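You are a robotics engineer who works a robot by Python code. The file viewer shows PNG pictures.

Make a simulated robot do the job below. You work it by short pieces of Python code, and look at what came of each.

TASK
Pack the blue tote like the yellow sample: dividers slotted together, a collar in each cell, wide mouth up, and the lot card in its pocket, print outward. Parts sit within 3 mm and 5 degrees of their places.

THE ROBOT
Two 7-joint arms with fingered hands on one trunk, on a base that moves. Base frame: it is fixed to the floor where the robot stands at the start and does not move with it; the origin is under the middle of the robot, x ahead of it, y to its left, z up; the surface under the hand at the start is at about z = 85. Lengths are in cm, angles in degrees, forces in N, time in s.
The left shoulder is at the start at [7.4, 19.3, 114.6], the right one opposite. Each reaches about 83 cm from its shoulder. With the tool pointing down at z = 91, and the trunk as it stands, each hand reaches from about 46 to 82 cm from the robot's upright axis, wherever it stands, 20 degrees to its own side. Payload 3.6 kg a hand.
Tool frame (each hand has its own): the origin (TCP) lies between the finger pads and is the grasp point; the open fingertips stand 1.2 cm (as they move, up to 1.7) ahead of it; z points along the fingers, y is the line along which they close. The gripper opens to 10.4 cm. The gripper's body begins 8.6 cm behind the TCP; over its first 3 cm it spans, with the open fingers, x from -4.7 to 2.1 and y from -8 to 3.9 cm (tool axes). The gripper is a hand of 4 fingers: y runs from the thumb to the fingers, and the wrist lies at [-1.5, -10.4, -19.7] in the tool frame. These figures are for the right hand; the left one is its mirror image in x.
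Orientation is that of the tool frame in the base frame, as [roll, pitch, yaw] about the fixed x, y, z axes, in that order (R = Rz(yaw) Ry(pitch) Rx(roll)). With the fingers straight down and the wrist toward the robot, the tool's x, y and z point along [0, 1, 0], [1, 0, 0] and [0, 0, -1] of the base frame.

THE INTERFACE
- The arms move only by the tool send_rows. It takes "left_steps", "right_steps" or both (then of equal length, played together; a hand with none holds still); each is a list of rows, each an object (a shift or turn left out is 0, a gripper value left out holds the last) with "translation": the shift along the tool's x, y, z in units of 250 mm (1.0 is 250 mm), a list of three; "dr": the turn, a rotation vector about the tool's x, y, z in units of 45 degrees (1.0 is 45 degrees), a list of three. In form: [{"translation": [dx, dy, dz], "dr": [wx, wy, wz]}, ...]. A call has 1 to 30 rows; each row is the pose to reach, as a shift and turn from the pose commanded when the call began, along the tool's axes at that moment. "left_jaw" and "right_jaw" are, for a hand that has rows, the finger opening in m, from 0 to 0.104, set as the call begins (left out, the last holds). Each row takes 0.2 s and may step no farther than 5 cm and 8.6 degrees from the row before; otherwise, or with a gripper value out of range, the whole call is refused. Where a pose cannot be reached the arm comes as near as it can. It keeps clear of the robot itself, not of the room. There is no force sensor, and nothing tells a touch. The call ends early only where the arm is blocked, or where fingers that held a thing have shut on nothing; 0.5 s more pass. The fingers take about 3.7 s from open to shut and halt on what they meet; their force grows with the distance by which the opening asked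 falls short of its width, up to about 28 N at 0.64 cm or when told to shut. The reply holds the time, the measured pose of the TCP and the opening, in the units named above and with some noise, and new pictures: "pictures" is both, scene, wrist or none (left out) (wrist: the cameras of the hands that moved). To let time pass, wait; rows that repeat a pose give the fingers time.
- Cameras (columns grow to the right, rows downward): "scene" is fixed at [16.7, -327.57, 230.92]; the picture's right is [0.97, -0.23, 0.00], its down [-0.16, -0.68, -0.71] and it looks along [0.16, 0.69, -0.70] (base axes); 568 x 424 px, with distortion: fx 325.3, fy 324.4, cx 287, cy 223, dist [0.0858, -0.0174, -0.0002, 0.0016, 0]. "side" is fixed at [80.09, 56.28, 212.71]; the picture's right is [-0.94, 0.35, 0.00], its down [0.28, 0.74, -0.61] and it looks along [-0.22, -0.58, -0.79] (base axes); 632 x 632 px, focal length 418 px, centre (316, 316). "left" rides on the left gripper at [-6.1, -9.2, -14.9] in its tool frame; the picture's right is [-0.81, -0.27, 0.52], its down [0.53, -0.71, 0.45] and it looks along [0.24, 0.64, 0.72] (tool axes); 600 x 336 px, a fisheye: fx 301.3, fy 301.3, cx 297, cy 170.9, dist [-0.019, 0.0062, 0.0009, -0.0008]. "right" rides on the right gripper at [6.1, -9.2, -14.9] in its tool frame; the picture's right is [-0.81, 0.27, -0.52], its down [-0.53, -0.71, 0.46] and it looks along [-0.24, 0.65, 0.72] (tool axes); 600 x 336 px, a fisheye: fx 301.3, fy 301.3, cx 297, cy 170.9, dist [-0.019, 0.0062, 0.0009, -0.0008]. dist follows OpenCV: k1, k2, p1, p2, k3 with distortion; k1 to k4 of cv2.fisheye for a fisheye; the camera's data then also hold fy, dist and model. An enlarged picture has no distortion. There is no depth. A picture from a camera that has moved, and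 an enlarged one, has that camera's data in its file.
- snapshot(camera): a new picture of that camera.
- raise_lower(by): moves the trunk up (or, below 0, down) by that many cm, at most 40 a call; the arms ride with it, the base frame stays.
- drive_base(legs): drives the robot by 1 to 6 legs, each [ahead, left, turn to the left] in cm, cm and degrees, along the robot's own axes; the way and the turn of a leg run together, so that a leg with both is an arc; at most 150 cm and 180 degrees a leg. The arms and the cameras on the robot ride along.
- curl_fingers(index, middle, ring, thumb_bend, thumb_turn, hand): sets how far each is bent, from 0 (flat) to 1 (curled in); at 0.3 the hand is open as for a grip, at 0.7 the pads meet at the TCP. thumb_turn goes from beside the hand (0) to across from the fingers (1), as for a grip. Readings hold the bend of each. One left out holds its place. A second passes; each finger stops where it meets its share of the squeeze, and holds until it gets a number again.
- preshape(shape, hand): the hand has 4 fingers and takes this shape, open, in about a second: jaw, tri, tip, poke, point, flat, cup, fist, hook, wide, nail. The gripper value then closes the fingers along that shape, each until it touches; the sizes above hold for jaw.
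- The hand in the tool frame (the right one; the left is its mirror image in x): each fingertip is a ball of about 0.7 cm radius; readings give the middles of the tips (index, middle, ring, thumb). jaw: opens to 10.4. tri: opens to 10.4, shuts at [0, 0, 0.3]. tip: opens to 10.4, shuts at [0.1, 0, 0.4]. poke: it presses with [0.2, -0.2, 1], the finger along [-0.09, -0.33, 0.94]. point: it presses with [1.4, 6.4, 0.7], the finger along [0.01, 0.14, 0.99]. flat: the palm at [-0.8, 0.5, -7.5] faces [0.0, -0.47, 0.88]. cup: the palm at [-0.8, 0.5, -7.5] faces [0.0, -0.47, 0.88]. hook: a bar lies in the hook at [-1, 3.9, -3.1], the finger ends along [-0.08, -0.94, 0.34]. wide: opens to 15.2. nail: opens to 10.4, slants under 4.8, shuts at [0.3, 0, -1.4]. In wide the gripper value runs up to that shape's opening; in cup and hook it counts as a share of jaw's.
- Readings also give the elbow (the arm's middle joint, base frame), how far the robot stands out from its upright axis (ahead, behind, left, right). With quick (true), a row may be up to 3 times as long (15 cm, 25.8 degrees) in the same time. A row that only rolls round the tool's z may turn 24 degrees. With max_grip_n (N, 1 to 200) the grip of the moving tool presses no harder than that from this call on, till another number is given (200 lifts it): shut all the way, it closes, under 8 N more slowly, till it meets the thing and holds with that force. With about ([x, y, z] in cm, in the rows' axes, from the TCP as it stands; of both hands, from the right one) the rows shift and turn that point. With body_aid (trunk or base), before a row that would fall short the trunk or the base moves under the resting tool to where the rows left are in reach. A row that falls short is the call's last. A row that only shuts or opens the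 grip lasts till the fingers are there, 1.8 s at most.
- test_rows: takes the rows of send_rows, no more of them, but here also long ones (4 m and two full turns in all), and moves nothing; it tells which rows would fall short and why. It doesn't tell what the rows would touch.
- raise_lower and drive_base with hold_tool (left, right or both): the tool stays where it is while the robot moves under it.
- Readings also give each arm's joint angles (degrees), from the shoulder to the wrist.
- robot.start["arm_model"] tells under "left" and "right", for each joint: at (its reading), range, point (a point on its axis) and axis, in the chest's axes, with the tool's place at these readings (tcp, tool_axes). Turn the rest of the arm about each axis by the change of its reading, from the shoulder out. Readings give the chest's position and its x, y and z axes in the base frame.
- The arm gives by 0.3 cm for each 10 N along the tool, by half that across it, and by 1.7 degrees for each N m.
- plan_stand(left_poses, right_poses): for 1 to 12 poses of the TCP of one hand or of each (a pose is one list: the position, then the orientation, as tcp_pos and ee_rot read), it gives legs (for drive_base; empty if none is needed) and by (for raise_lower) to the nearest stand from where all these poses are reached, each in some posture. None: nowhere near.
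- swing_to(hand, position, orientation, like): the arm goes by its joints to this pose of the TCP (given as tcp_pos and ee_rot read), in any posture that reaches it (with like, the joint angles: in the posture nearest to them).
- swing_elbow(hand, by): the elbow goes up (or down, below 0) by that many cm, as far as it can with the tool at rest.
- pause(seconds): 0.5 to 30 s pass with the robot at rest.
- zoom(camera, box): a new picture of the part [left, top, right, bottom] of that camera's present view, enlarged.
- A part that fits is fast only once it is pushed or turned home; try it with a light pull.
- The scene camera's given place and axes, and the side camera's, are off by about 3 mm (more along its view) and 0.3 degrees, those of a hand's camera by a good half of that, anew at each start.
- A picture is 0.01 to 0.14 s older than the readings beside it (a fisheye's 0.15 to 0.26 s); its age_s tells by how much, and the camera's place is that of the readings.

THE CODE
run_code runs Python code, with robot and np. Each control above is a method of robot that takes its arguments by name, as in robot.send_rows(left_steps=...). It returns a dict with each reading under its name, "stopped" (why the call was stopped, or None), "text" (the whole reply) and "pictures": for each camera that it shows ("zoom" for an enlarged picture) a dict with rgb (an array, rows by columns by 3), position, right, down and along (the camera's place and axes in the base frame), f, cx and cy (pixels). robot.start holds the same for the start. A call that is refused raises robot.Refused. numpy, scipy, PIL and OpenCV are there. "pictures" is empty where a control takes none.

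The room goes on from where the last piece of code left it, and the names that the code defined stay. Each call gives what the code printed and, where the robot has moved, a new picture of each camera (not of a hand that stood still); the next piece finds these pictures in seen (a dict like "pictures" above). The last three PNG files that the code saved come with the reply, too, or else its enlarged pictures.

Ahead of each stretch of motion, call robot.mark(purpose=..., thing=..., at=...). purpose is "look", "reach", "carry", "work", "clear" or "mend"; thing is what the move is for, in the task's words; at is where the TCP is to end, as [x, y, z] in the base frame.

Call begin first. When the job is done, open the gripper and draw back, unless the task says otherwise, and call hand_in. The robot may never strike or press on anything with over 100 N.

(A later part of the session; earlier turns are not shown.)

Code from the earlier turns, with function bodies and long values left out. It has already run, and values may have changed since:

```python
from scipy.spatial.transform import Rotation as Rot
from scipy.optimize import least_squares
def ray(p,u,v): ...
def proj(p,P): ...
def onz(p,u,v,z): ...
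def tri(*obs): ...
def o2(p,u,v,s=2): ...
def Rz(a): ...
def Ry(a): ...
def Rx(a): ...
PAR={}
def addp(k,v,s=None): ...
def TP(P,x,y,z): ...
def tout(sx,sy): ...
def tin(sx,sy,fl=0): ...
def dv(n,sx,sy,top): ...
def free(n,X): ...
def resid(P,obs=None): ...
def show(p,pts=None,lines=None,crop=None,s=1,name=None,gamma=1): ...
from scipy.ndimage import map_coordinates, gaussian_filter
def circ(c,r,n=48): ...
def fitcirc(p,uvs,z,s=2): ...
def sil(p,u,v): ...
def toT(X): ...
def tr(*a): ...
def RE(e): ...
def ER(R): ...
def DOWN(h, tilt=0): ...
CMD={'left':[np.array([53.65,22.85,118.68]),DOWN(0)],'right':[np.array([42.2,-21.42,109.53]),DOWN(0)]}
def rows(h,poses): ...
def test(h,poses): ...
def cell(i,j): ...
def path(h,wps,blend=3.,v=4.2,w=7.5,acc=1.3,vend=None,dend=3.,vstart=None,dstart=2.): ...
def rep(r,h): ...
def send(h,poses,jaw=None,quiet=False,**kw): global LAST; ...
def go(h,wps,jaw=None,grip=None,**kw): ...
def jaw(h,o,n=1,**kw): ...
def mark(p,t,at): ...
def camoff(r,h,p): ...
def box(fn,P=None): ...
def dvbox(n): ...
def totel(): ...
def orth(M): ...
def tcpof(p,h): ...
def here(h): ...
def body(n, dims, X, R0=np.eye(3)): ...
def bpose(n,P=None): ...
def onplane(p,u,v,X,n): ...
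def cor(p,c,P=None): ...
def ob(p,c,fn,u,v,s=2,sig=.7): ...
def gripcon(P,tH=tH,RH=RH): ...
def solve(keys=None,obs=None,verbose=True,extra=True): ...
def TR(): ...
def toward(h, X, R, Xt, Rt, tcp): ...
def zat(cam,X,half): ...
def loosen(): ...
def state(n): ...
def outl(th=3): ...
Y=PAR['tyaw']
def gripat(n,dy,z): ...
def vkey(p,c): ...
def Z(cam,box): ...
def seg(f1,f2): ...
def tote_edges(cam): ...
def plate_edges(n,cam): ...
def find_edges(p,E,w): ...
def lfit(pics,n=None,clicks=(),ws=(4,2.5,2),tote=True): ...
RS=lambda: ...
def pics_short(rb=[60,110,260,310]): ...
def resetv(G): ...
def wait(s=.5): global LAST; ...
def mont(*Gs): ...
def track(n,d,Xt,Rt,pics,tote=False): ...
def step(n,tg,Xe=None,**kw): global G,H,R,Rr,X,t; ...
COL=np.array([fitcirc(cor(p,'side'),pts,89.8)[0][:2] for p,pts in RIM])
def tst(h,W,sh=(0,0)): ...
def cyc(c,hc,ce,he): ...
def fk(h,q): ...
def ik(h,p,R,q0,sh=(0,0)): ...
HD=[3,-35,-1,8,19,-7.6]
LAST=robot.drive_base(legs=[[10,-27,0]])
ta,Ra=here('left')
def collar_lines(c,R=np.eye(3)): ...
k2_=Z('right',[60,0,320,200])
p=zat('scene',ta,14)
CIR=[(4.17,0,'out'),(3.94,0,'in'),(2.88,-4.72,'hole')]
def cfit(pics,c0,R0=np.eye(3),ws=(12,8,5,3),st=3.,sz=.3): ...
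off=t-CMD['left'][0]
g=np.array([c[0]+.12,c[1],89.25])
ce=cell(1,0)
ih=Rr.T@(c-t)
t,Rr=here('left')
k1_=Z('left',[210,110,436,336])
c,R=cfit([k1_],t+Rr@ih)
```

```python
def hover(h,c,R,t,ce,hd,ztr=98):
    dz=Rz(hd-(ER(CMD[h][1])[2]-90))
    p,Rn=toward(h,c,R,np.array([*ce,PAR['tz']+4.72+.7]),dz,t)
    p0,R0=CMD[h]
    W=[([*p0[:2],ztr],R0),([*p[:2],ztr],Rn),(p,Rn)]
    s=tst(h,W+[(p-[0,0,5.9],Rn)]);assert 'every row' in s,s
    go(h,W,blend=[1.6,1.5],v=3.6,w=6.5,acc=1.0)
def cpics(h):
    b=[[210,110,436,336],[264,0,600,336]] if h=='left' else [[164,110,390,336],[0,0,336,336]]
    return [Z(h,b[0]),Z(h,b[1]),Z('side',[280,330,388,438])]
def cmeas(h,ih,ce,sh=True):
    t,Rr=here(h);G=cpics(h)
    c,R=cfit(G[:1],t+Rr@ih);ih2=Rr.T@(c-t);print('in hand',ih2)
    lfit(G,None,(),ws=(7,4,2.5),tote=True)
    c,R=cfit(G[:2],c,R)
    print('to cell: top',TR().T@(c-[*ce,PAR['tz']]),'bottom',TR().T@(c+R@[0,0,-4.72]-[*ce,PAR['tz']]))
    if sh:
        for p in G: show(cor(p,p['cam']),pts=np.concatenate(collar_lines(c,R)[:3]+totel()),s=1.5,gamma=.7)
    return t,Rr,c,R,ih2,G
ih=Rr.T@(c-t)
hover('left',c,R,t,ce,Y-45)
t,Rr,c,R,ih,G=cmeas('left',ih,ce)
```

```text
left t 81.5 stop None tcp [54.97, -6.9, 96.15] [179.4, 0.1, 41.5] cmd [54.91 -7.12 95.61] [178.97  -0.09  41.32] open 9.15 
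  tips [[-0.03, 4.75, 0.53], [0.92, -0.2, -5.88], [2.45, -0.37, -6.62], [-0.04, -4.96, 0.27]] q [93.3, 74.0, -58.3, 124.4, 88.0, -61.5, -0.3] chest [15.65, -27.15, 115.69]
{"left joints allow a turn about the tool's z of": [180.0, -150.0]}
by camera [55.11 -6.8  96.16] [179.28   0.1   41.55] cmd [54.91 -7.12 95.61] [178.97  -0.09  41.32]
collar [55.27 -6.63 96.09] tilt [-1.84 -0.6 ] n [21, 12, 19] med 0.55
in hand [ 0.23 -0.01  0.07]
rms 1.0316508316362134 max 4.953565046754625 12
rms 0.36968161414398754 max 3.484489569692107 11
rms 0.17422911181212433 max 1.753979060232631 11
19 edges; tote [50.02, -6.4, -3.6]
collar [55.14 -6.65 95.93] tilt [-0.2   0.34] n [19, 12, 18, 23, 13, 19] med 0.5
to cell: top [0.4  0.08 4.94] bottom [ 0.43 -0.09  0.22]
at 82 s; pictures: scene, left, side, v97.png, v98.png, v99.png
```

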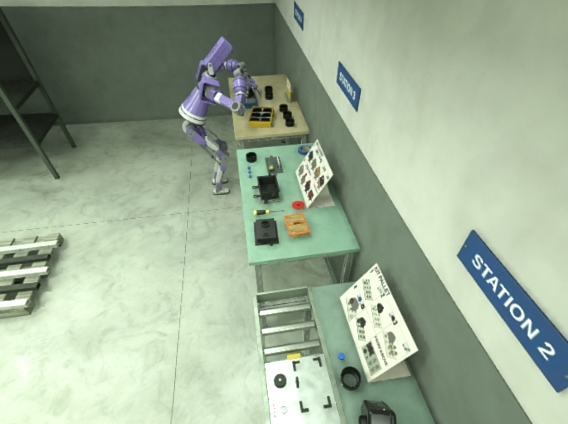

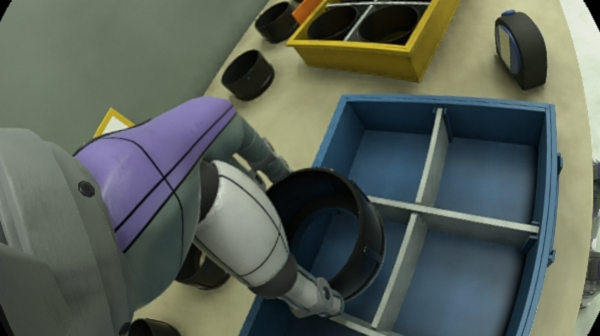

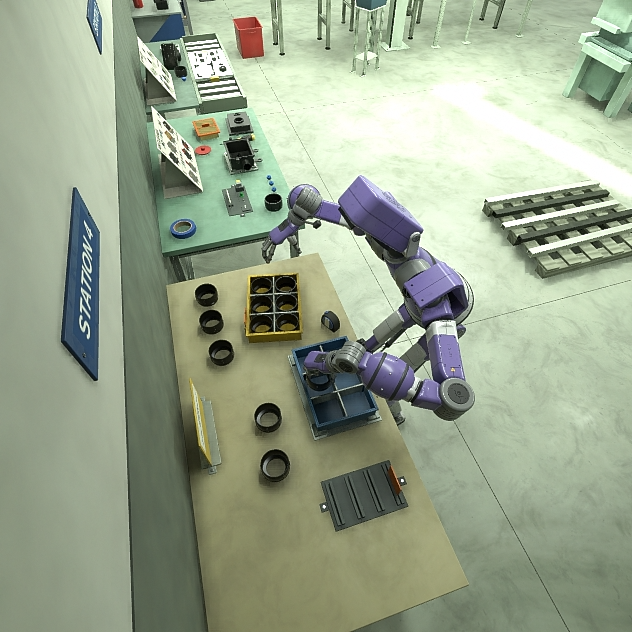

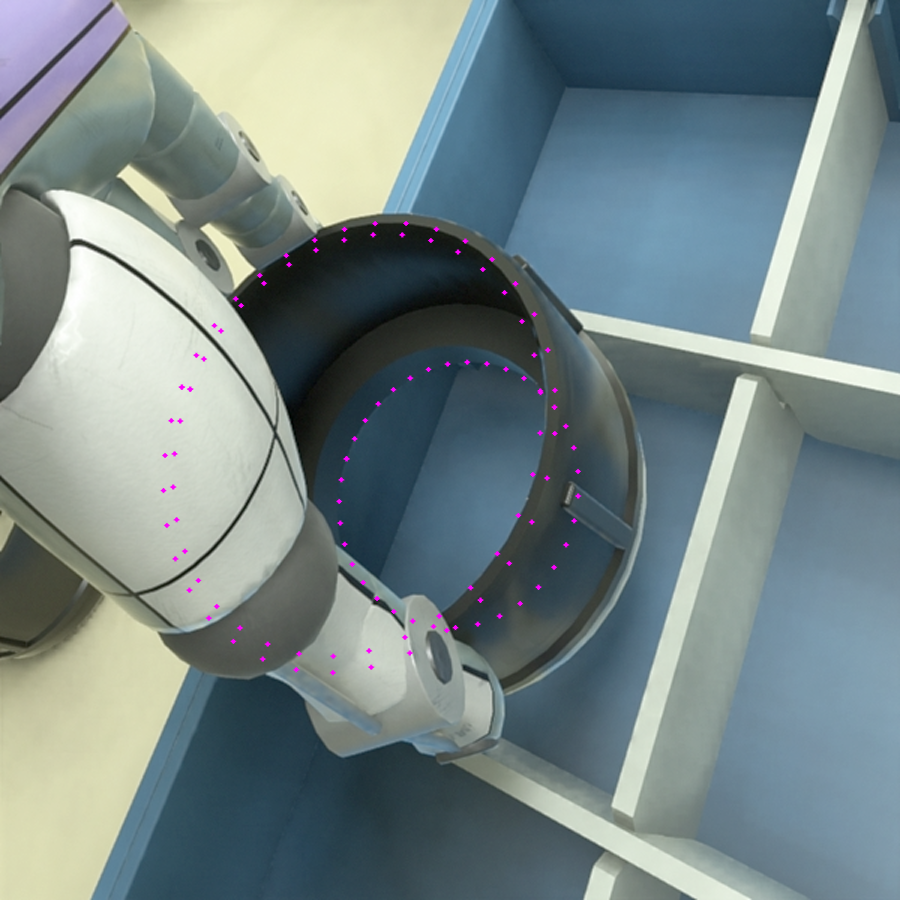

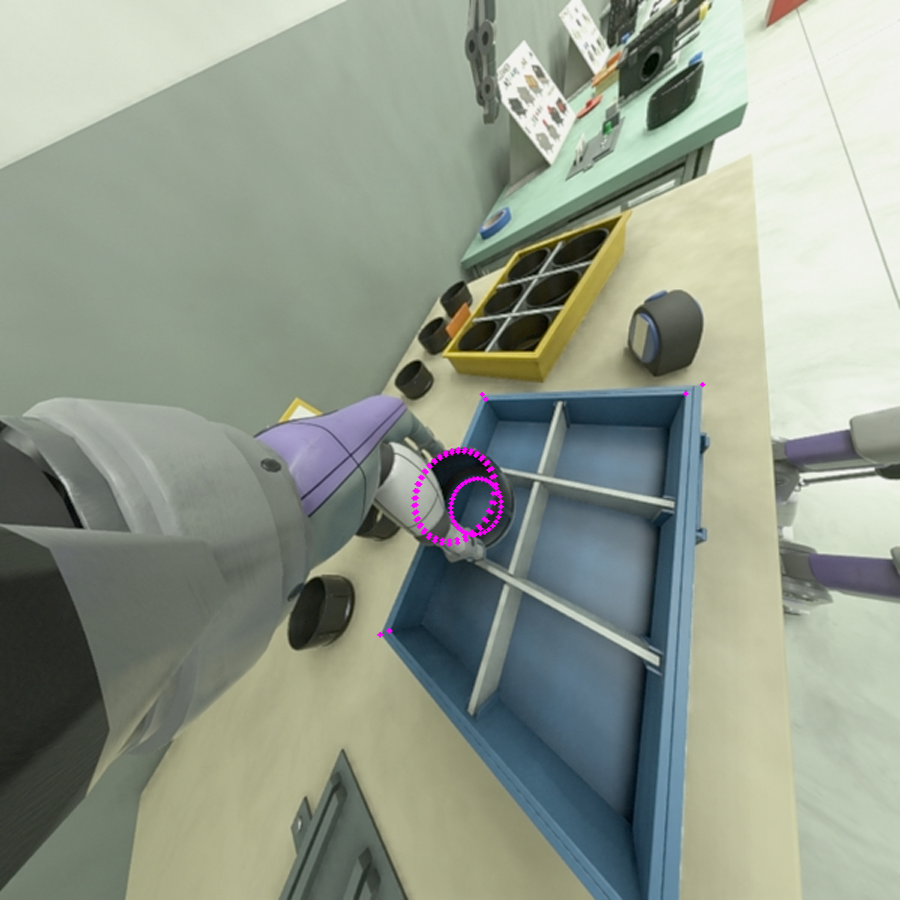

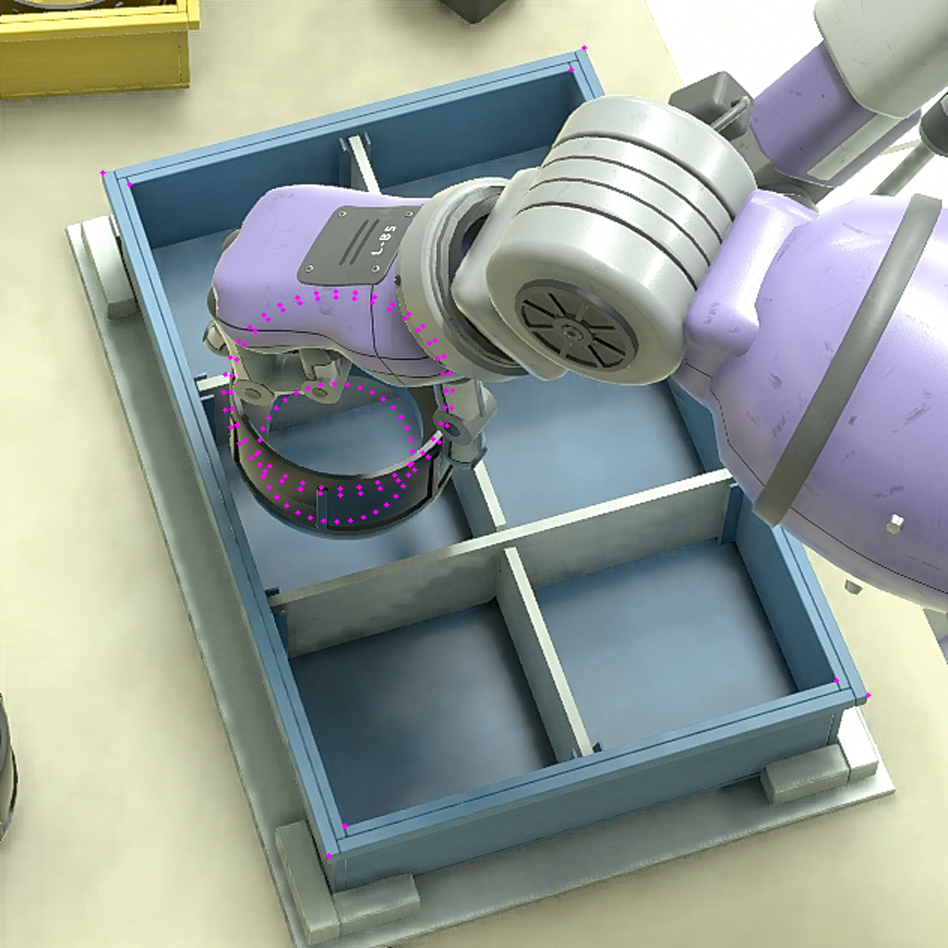

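```python
def incam(p,c,R):
    q=cor(p,p['cam']);B=np.stack([q['right'],q['down'],q['along']],1);return B.T@(c-q['position']),B.T@R
def fromcam(p,ic):
    q=cor(p,p['cam']);B=np.stack([q['right'],q['down'],q['along']],1);return q['position']+B@ic[0],B@ic[1]
c_,R_=cfit([k1_],[73.19,-16.4,92.19]);IC=incam(k1_,c_,R_)
def flat(R): # drop the turn about the collar's own axis
    z=R[:,2];ax=np.cross([0,0,1],z);return Rot.from_rotvec(ax).as_matrix()
def cpics(h):
    b=[[210,110,436,336],[290,66,560,336]] if h=='left' else [[164,110,390,336],[40,66,310,336]]
    return [Z(h,b[0]),Z(h,b[1]),Z('side',[280,330,388,438])]
def cmeas(h,IC,ce,sh=True):
    t,Rr=here(h);G=cpics(h)
    c,R=fromcam(G[0],IC);print('by readings',TR().T@(c-[*ce,PAR['tz']]))
    lfit(G,None,(),ws=(7,4,2.5),tote=True)
    c,R=fromcam(G[0],IC);R=flat(R)
    print('to cell: top',TR().T@(c-[*ce,PAR['tz']]),'bottom',TR().T@(c+R@[0,0,-4.72]-[*ce,PAR['tz']]))
    if sh:
        for p in (G[0],G[2]): show(cor(p,p['cam']),pts=np.concatenate(collar_lines(c,R)[::2]+collar_lines(c,R)[3:]+totel()),s=2,gamma=.7)
    return t,Rr,c,R,G
t,Rr,c,R,G=cmeas('left',IC,ce)
```

```text
collar [ 73.19 -16.4   92.19] tilt [-0.08  1.03] n [21, 14, 43] med 0.25
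by camera [55.11 -6.8  96.16] [179.28   0.1   41.55] cmd [54.91 -7.12 95.61] [178.97  -0.09  41.32]
by readings [0.12 0.07 5.48]
rms 0.5480556385197625 max 5.5887955409237025 10
rms 0.18494100908204353 max 1.6201041909262555 9
rms 0.18508862454523659 max 1.590825951006434 5
20 edges; tote [50.02, -6.4, -3.6]
to cell: top [0.1  0.04 5.47] bottom [0.07 0.02 0.75]
at 82 s; pictures: v100.png, v101.png
```

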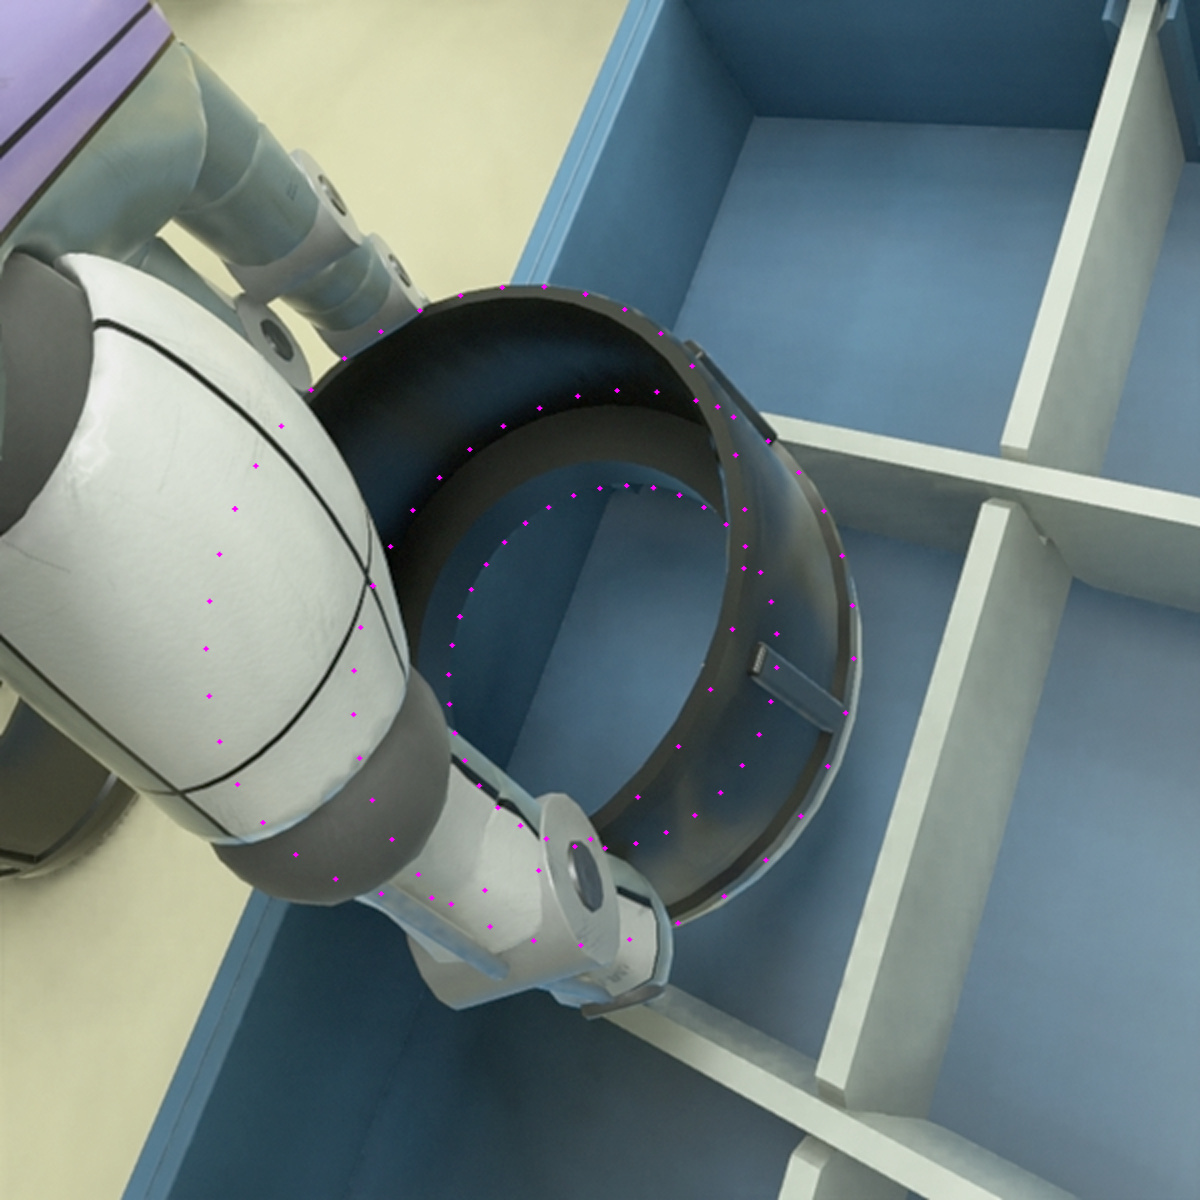

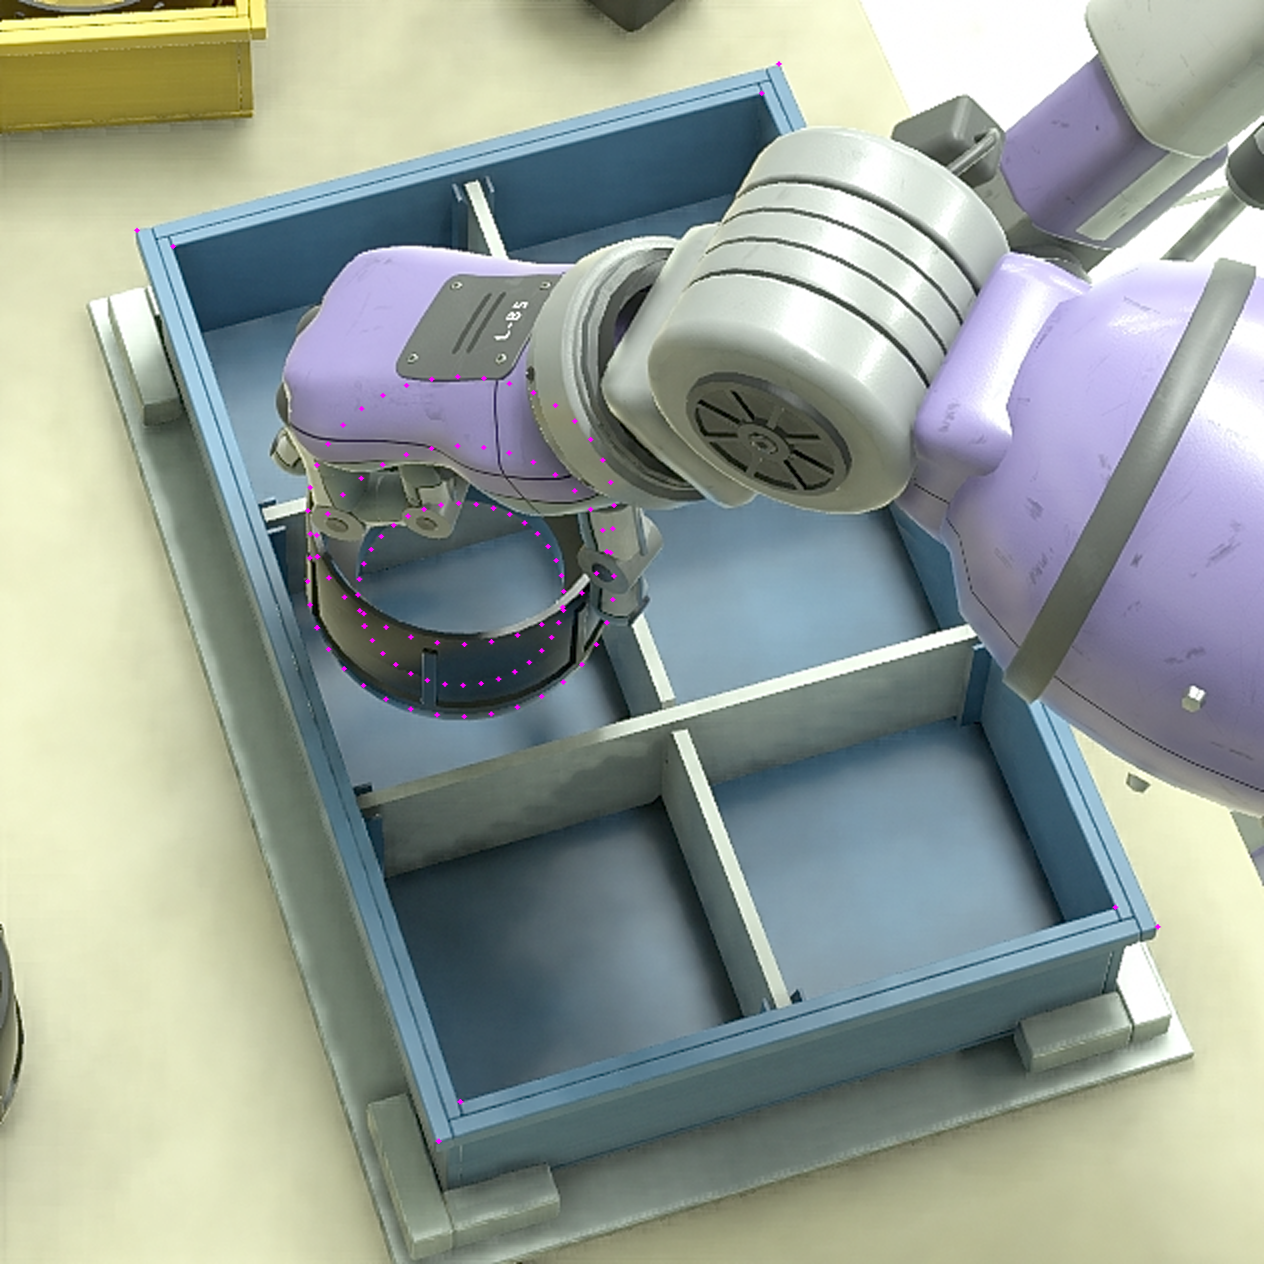

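```python
def lower(h,c,R,t,ce,dyaw=0):
    p,Rn=toward(h,c,R,np.array([*ce,PAR['tz']-.38]),Rz(dyaw),t)
    go(h,[(p+[0,0,5.2],Rn),(p,Rn)],v=1.0,w=4,acc=.6,vend=.45,dend=.9,blend=.2)
ce=cell(1,0)
lower('left',c,R,t,ce,1.5)
t,Rr,c,R,G=cmeas('left',IC,ce)
show(zat('right',t+[0,-10,0],70),s=1.5,gamma=.7)
```

```text
left t 83.6 stop None tcp [54.71, -7.01, 91.13] [177.2, -0.6, 42.8] cmd [54.82 -7.14 89.76] [178.92  -0.48  42.82] open 9.15 
  tips [[0.14, 4.81, 0.5], [0.92, -0.2, -5.88], [2.45, -0.37, -6.62], [-0.04, -4.96, 0.27]] q [87.7, 75.7, -63.7, 125.4, 80.0, -50.7, 0.9] chest [15.43, -27.05, 115.97]
{"left joints allow a turn about the tool's z of": [190.0, -140.0]}
by camera [54.97 -6.99 91.16] [177.25  -0.45  42.8 ] cmd [54.82 -7.14 89.76] [178.92  -0.48  42.82]
by readings [ 0.1  -0.1   0.64]
rms 0.8803060394584474 max 3.932463103611685 11
rms 0.26611914005016696 max 2.3495383753824934 10
rms 0.2644359493474128 max 2.219603376894276 7
20 edges; tote [50.04, -6.41, -3.65]
to cell: top [ 0.09 -0.1   0.55] bottom [ 0.19 -0.19 -4.17]
at 84 s; pictures: scene, left, side, v102.png, v103.png, v104.png
```

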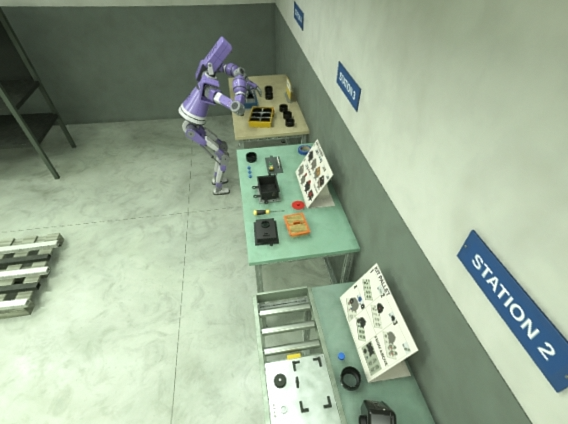

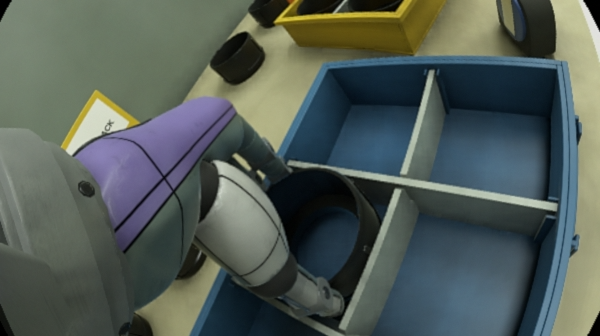

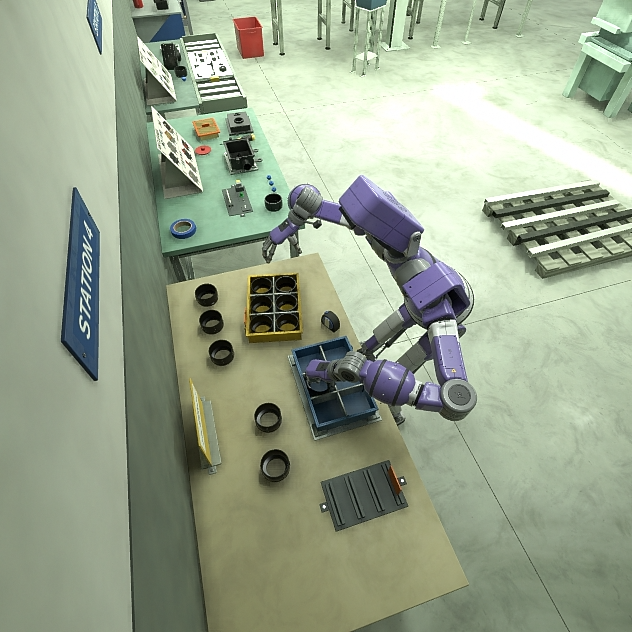

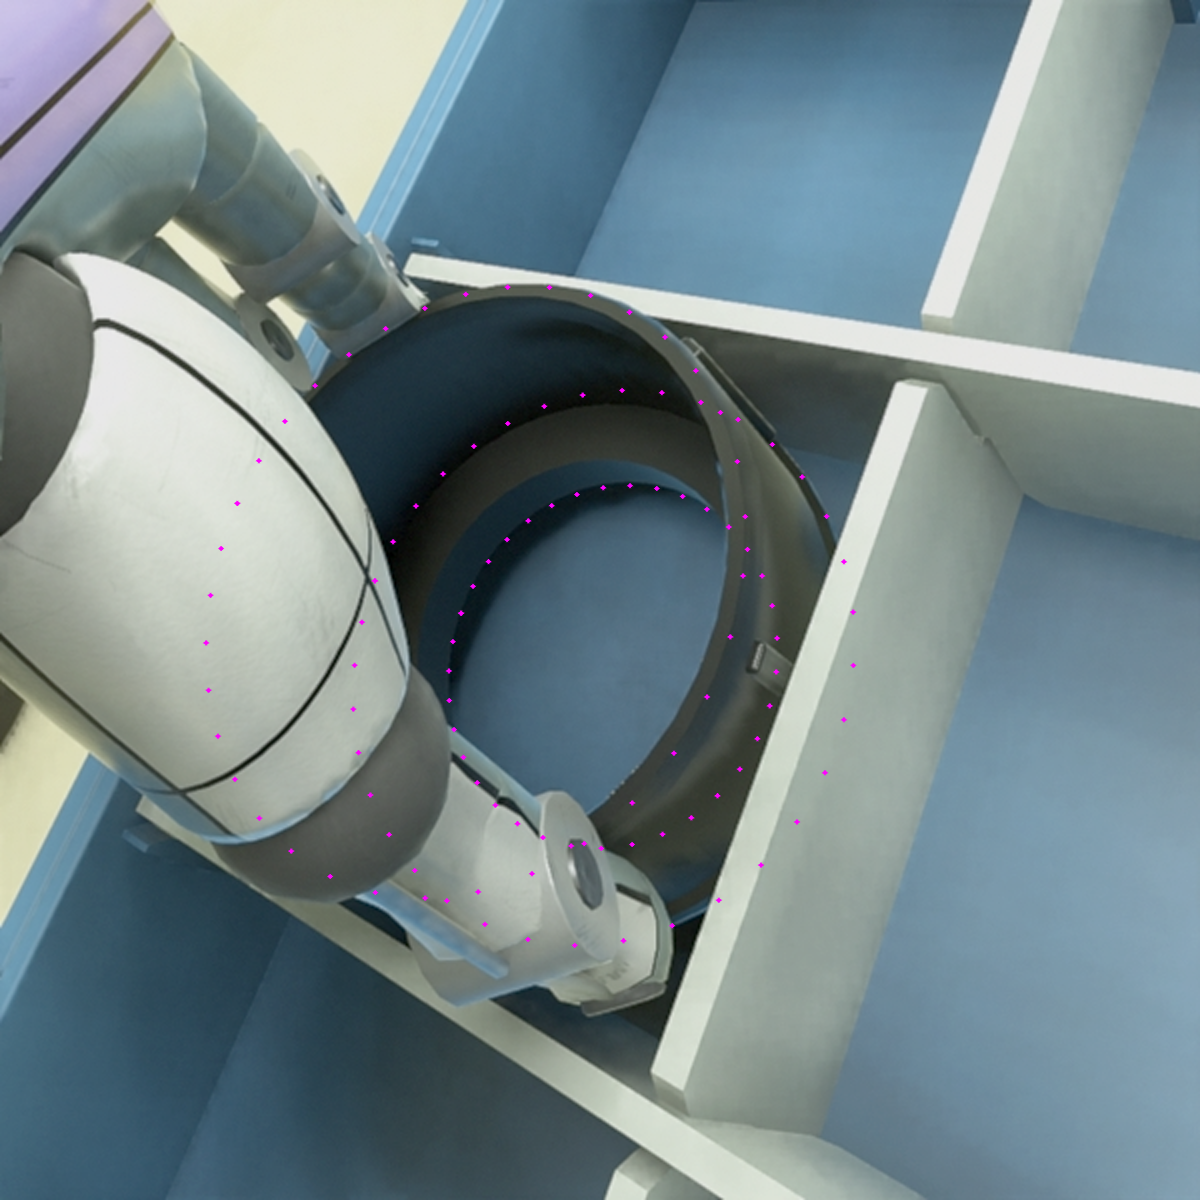

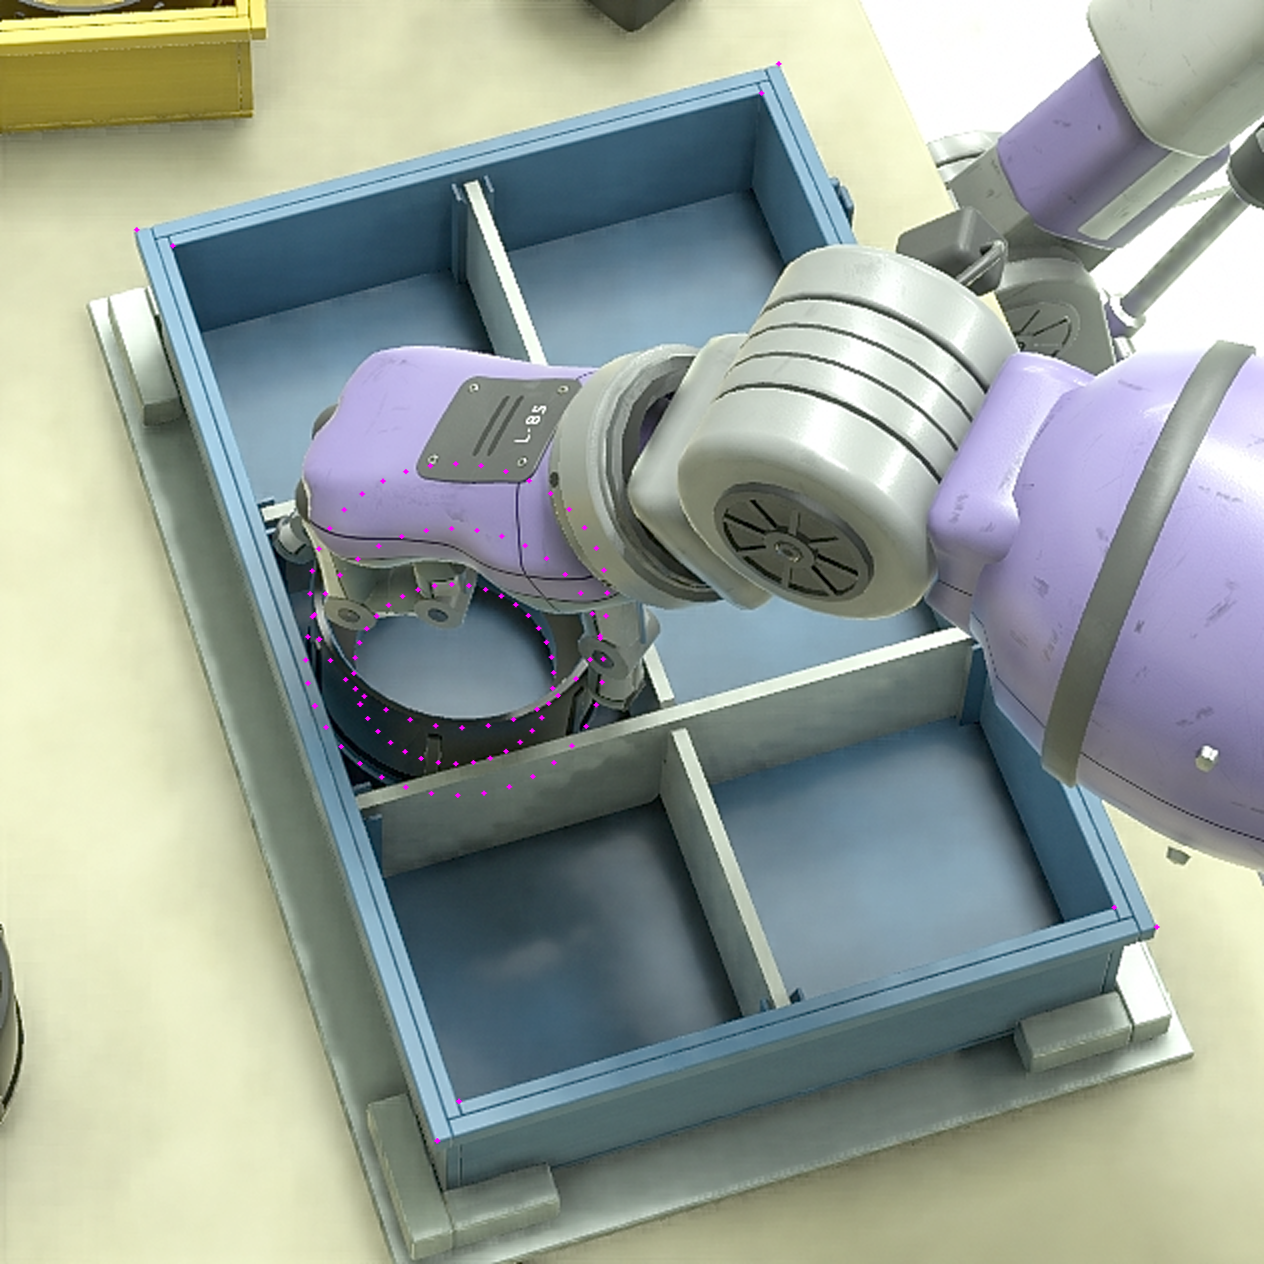

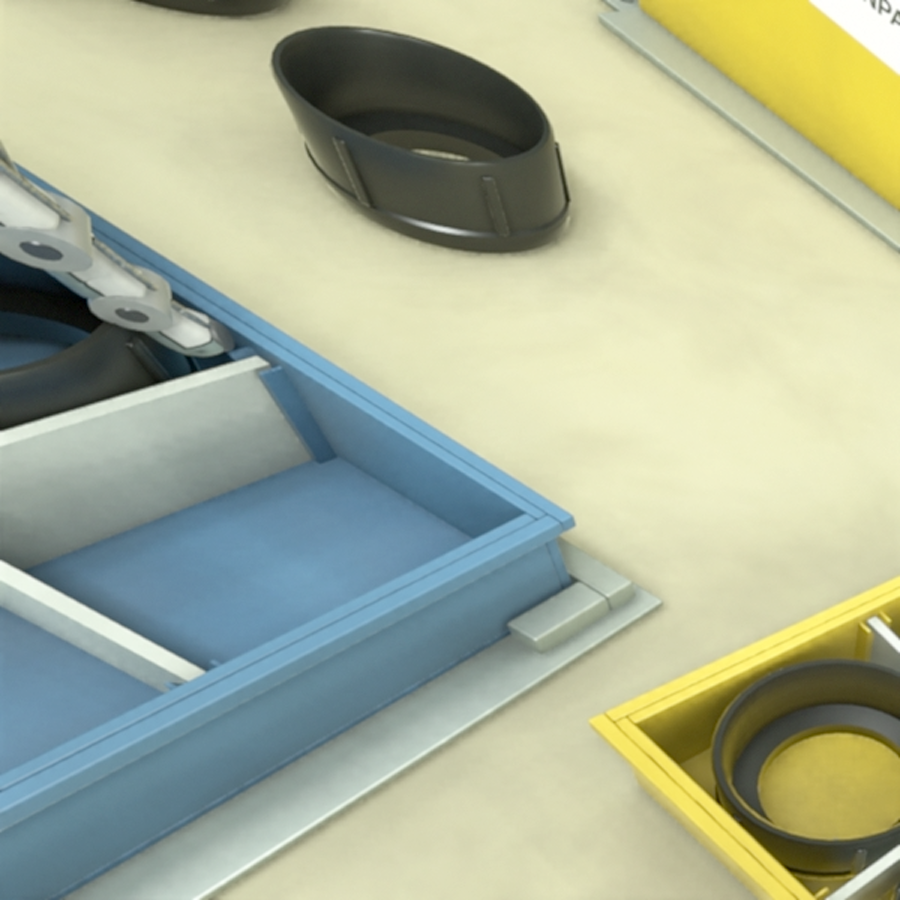

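```python
q=cor(G[0],'left');ic0=None
tips=np.array(LAST['left_fingertips'])@Rr.T+t
print([TR().T@(a-[*ce,PAR['tz']]) for a in tips[[0,3]]])
rib=[TP(PAR,x,y,-.47) for x,y in((9.26,-4.17),(8.66,-4.17),(8.66,-4.27),(9.26,-4.27))]
for cam,hf,s in(('right',25,1.5),('side',14,1.5),('scene',7,1.5)):
    p=zat(cam,tips[0],hf);show(cor(p,cam),pts=[tips[0]]+rib if cam!='scene' else None,s=s,gamma=.7)
```

```text
[array([ 3.85, -3.5 , -0.1 ]), array([-3.35,  3.1 , -0.34])]
at 84 s; pictures: v105.png, v106.png, v107.png
```

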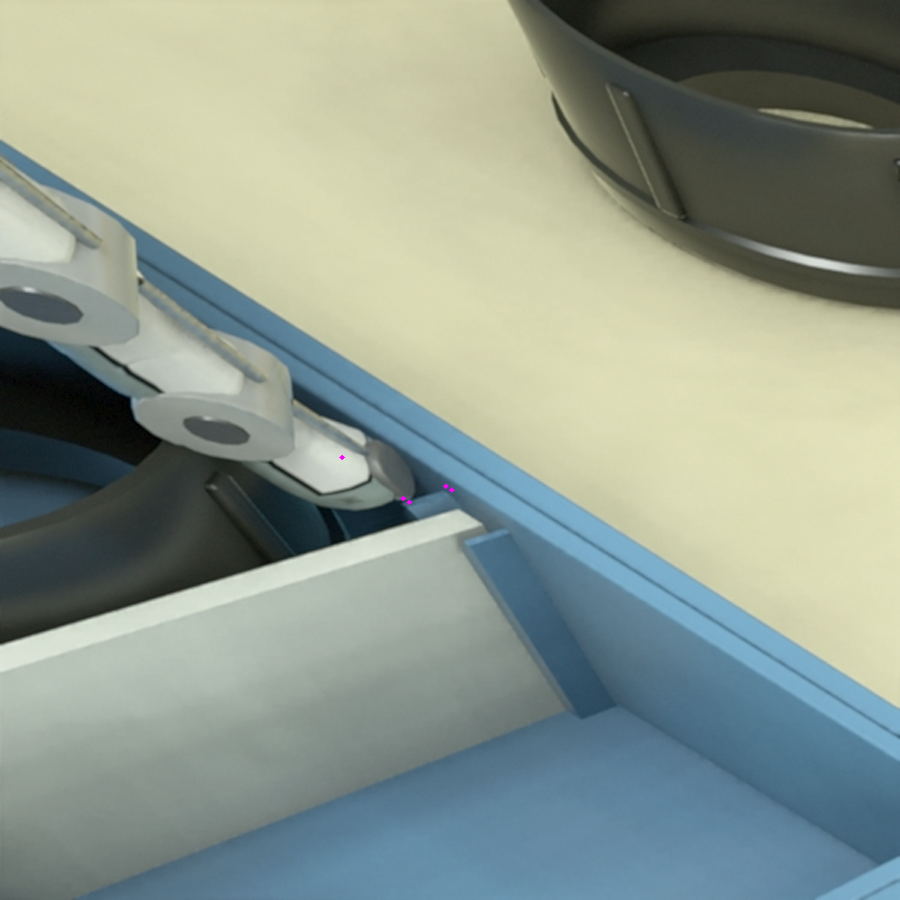

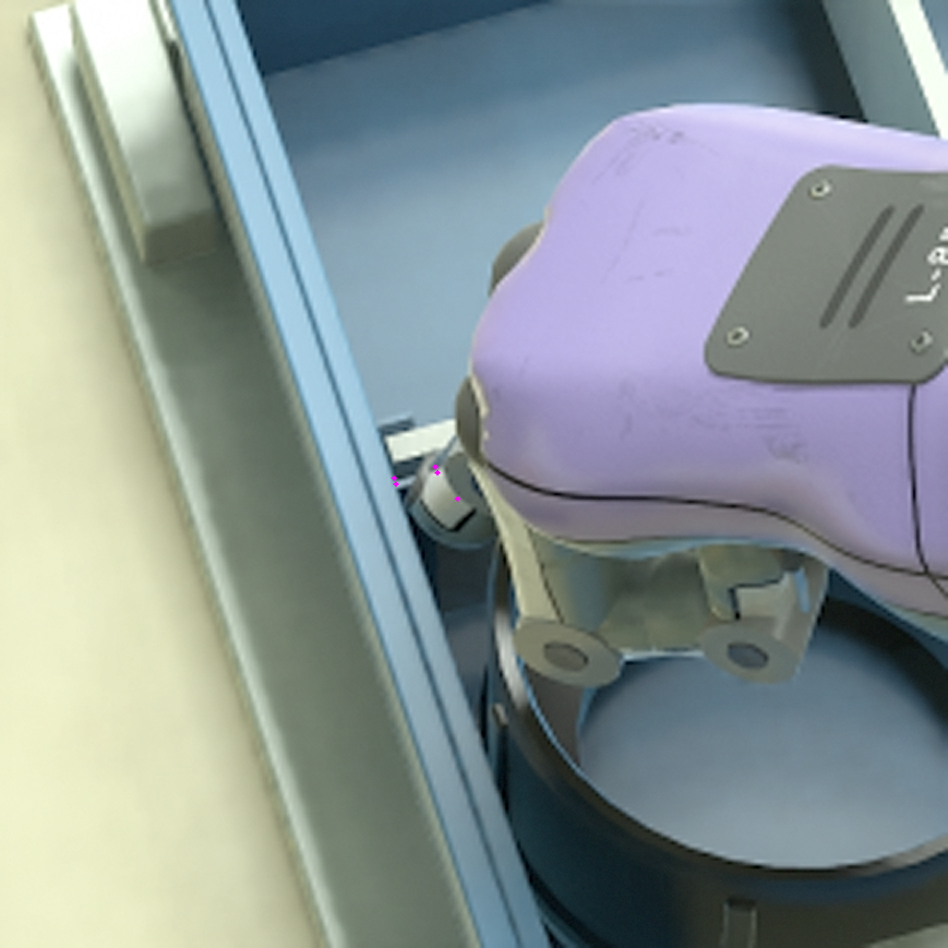

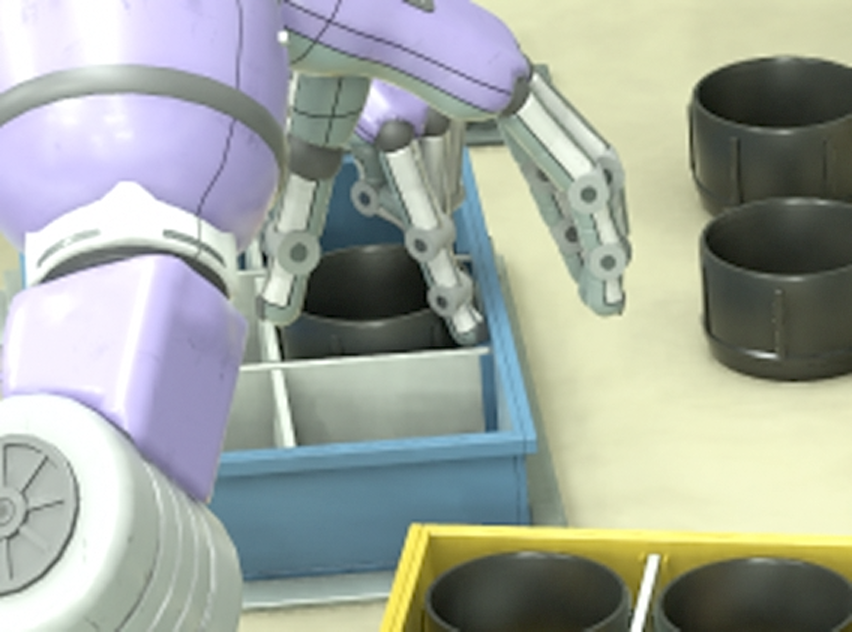

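```python
p0,R0=CMD['left'];d=TR()@[-.2,.26,0]
mark('mend','collar',p0+d)
send('left',[(p0+d*a+[0,0,b],R0) for a,b in((.2,.5),(.6,.95),(1,1.0),(1,.8),(1,.5),(1,.25),(1,.12))])
t,Rr,c,R,G=cmeas('left',IC,ce)
tips=np.array(LAST['left_fingertips'])@Rr.T+t
print([TR().T@(a-[*ce,PAR['tz']]) for a in tips[[0,3]]])
p=zat('right',tips[0],25);show(p,s=1.5,gamma=.7)
```

```text
left t 85.4 stop None tcp [54.69, -6.64, 90.32] [179.0, -0.2, 42.9] cmd [54.64 -6.87 89.88] [178.92  -0.48  42.82] open 9.07 
  tips [[0.04, 4.8, 0.56], [0.92, -0.2, -5.88], [2.45, -0.37, -6.62], [0.15, -4.96, 0.34]] q [87.5, 75.3, -63.9, 124.9, 80.0, -52.3, 0.6] chest [15.65, -27.19, 115.76]
{"left joints allow a turn about the tool's z of": [190.0, -140.0]}
by camera [54.72 -6.51 90.39] [178.98  -0.28  42.79] cmd [54.64 -6.87 89.88] [178.92  -0.48  42.82]
by readings [-0.17  0.35 -0.12]
rms 0.5840573973175114 max 4.7776407858410606 10
rms 0.2767460562957775 max 1.4249518922249986 11
rms 0.2706570262406705 max 1.1266829221916255 8
20 edges; tote [50.02, -6.4, -3.66]
to cell: top [-0.11  0.26 -0.15] bottom [-0.1   0.25 -4.87]
[array([ 3.49, -3.1 , -1.07]), array([-3.51,  3.7 , -1.02])]
at 85 s; pictures: scene, left, side, v108.png, v109.png, v110.png
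```

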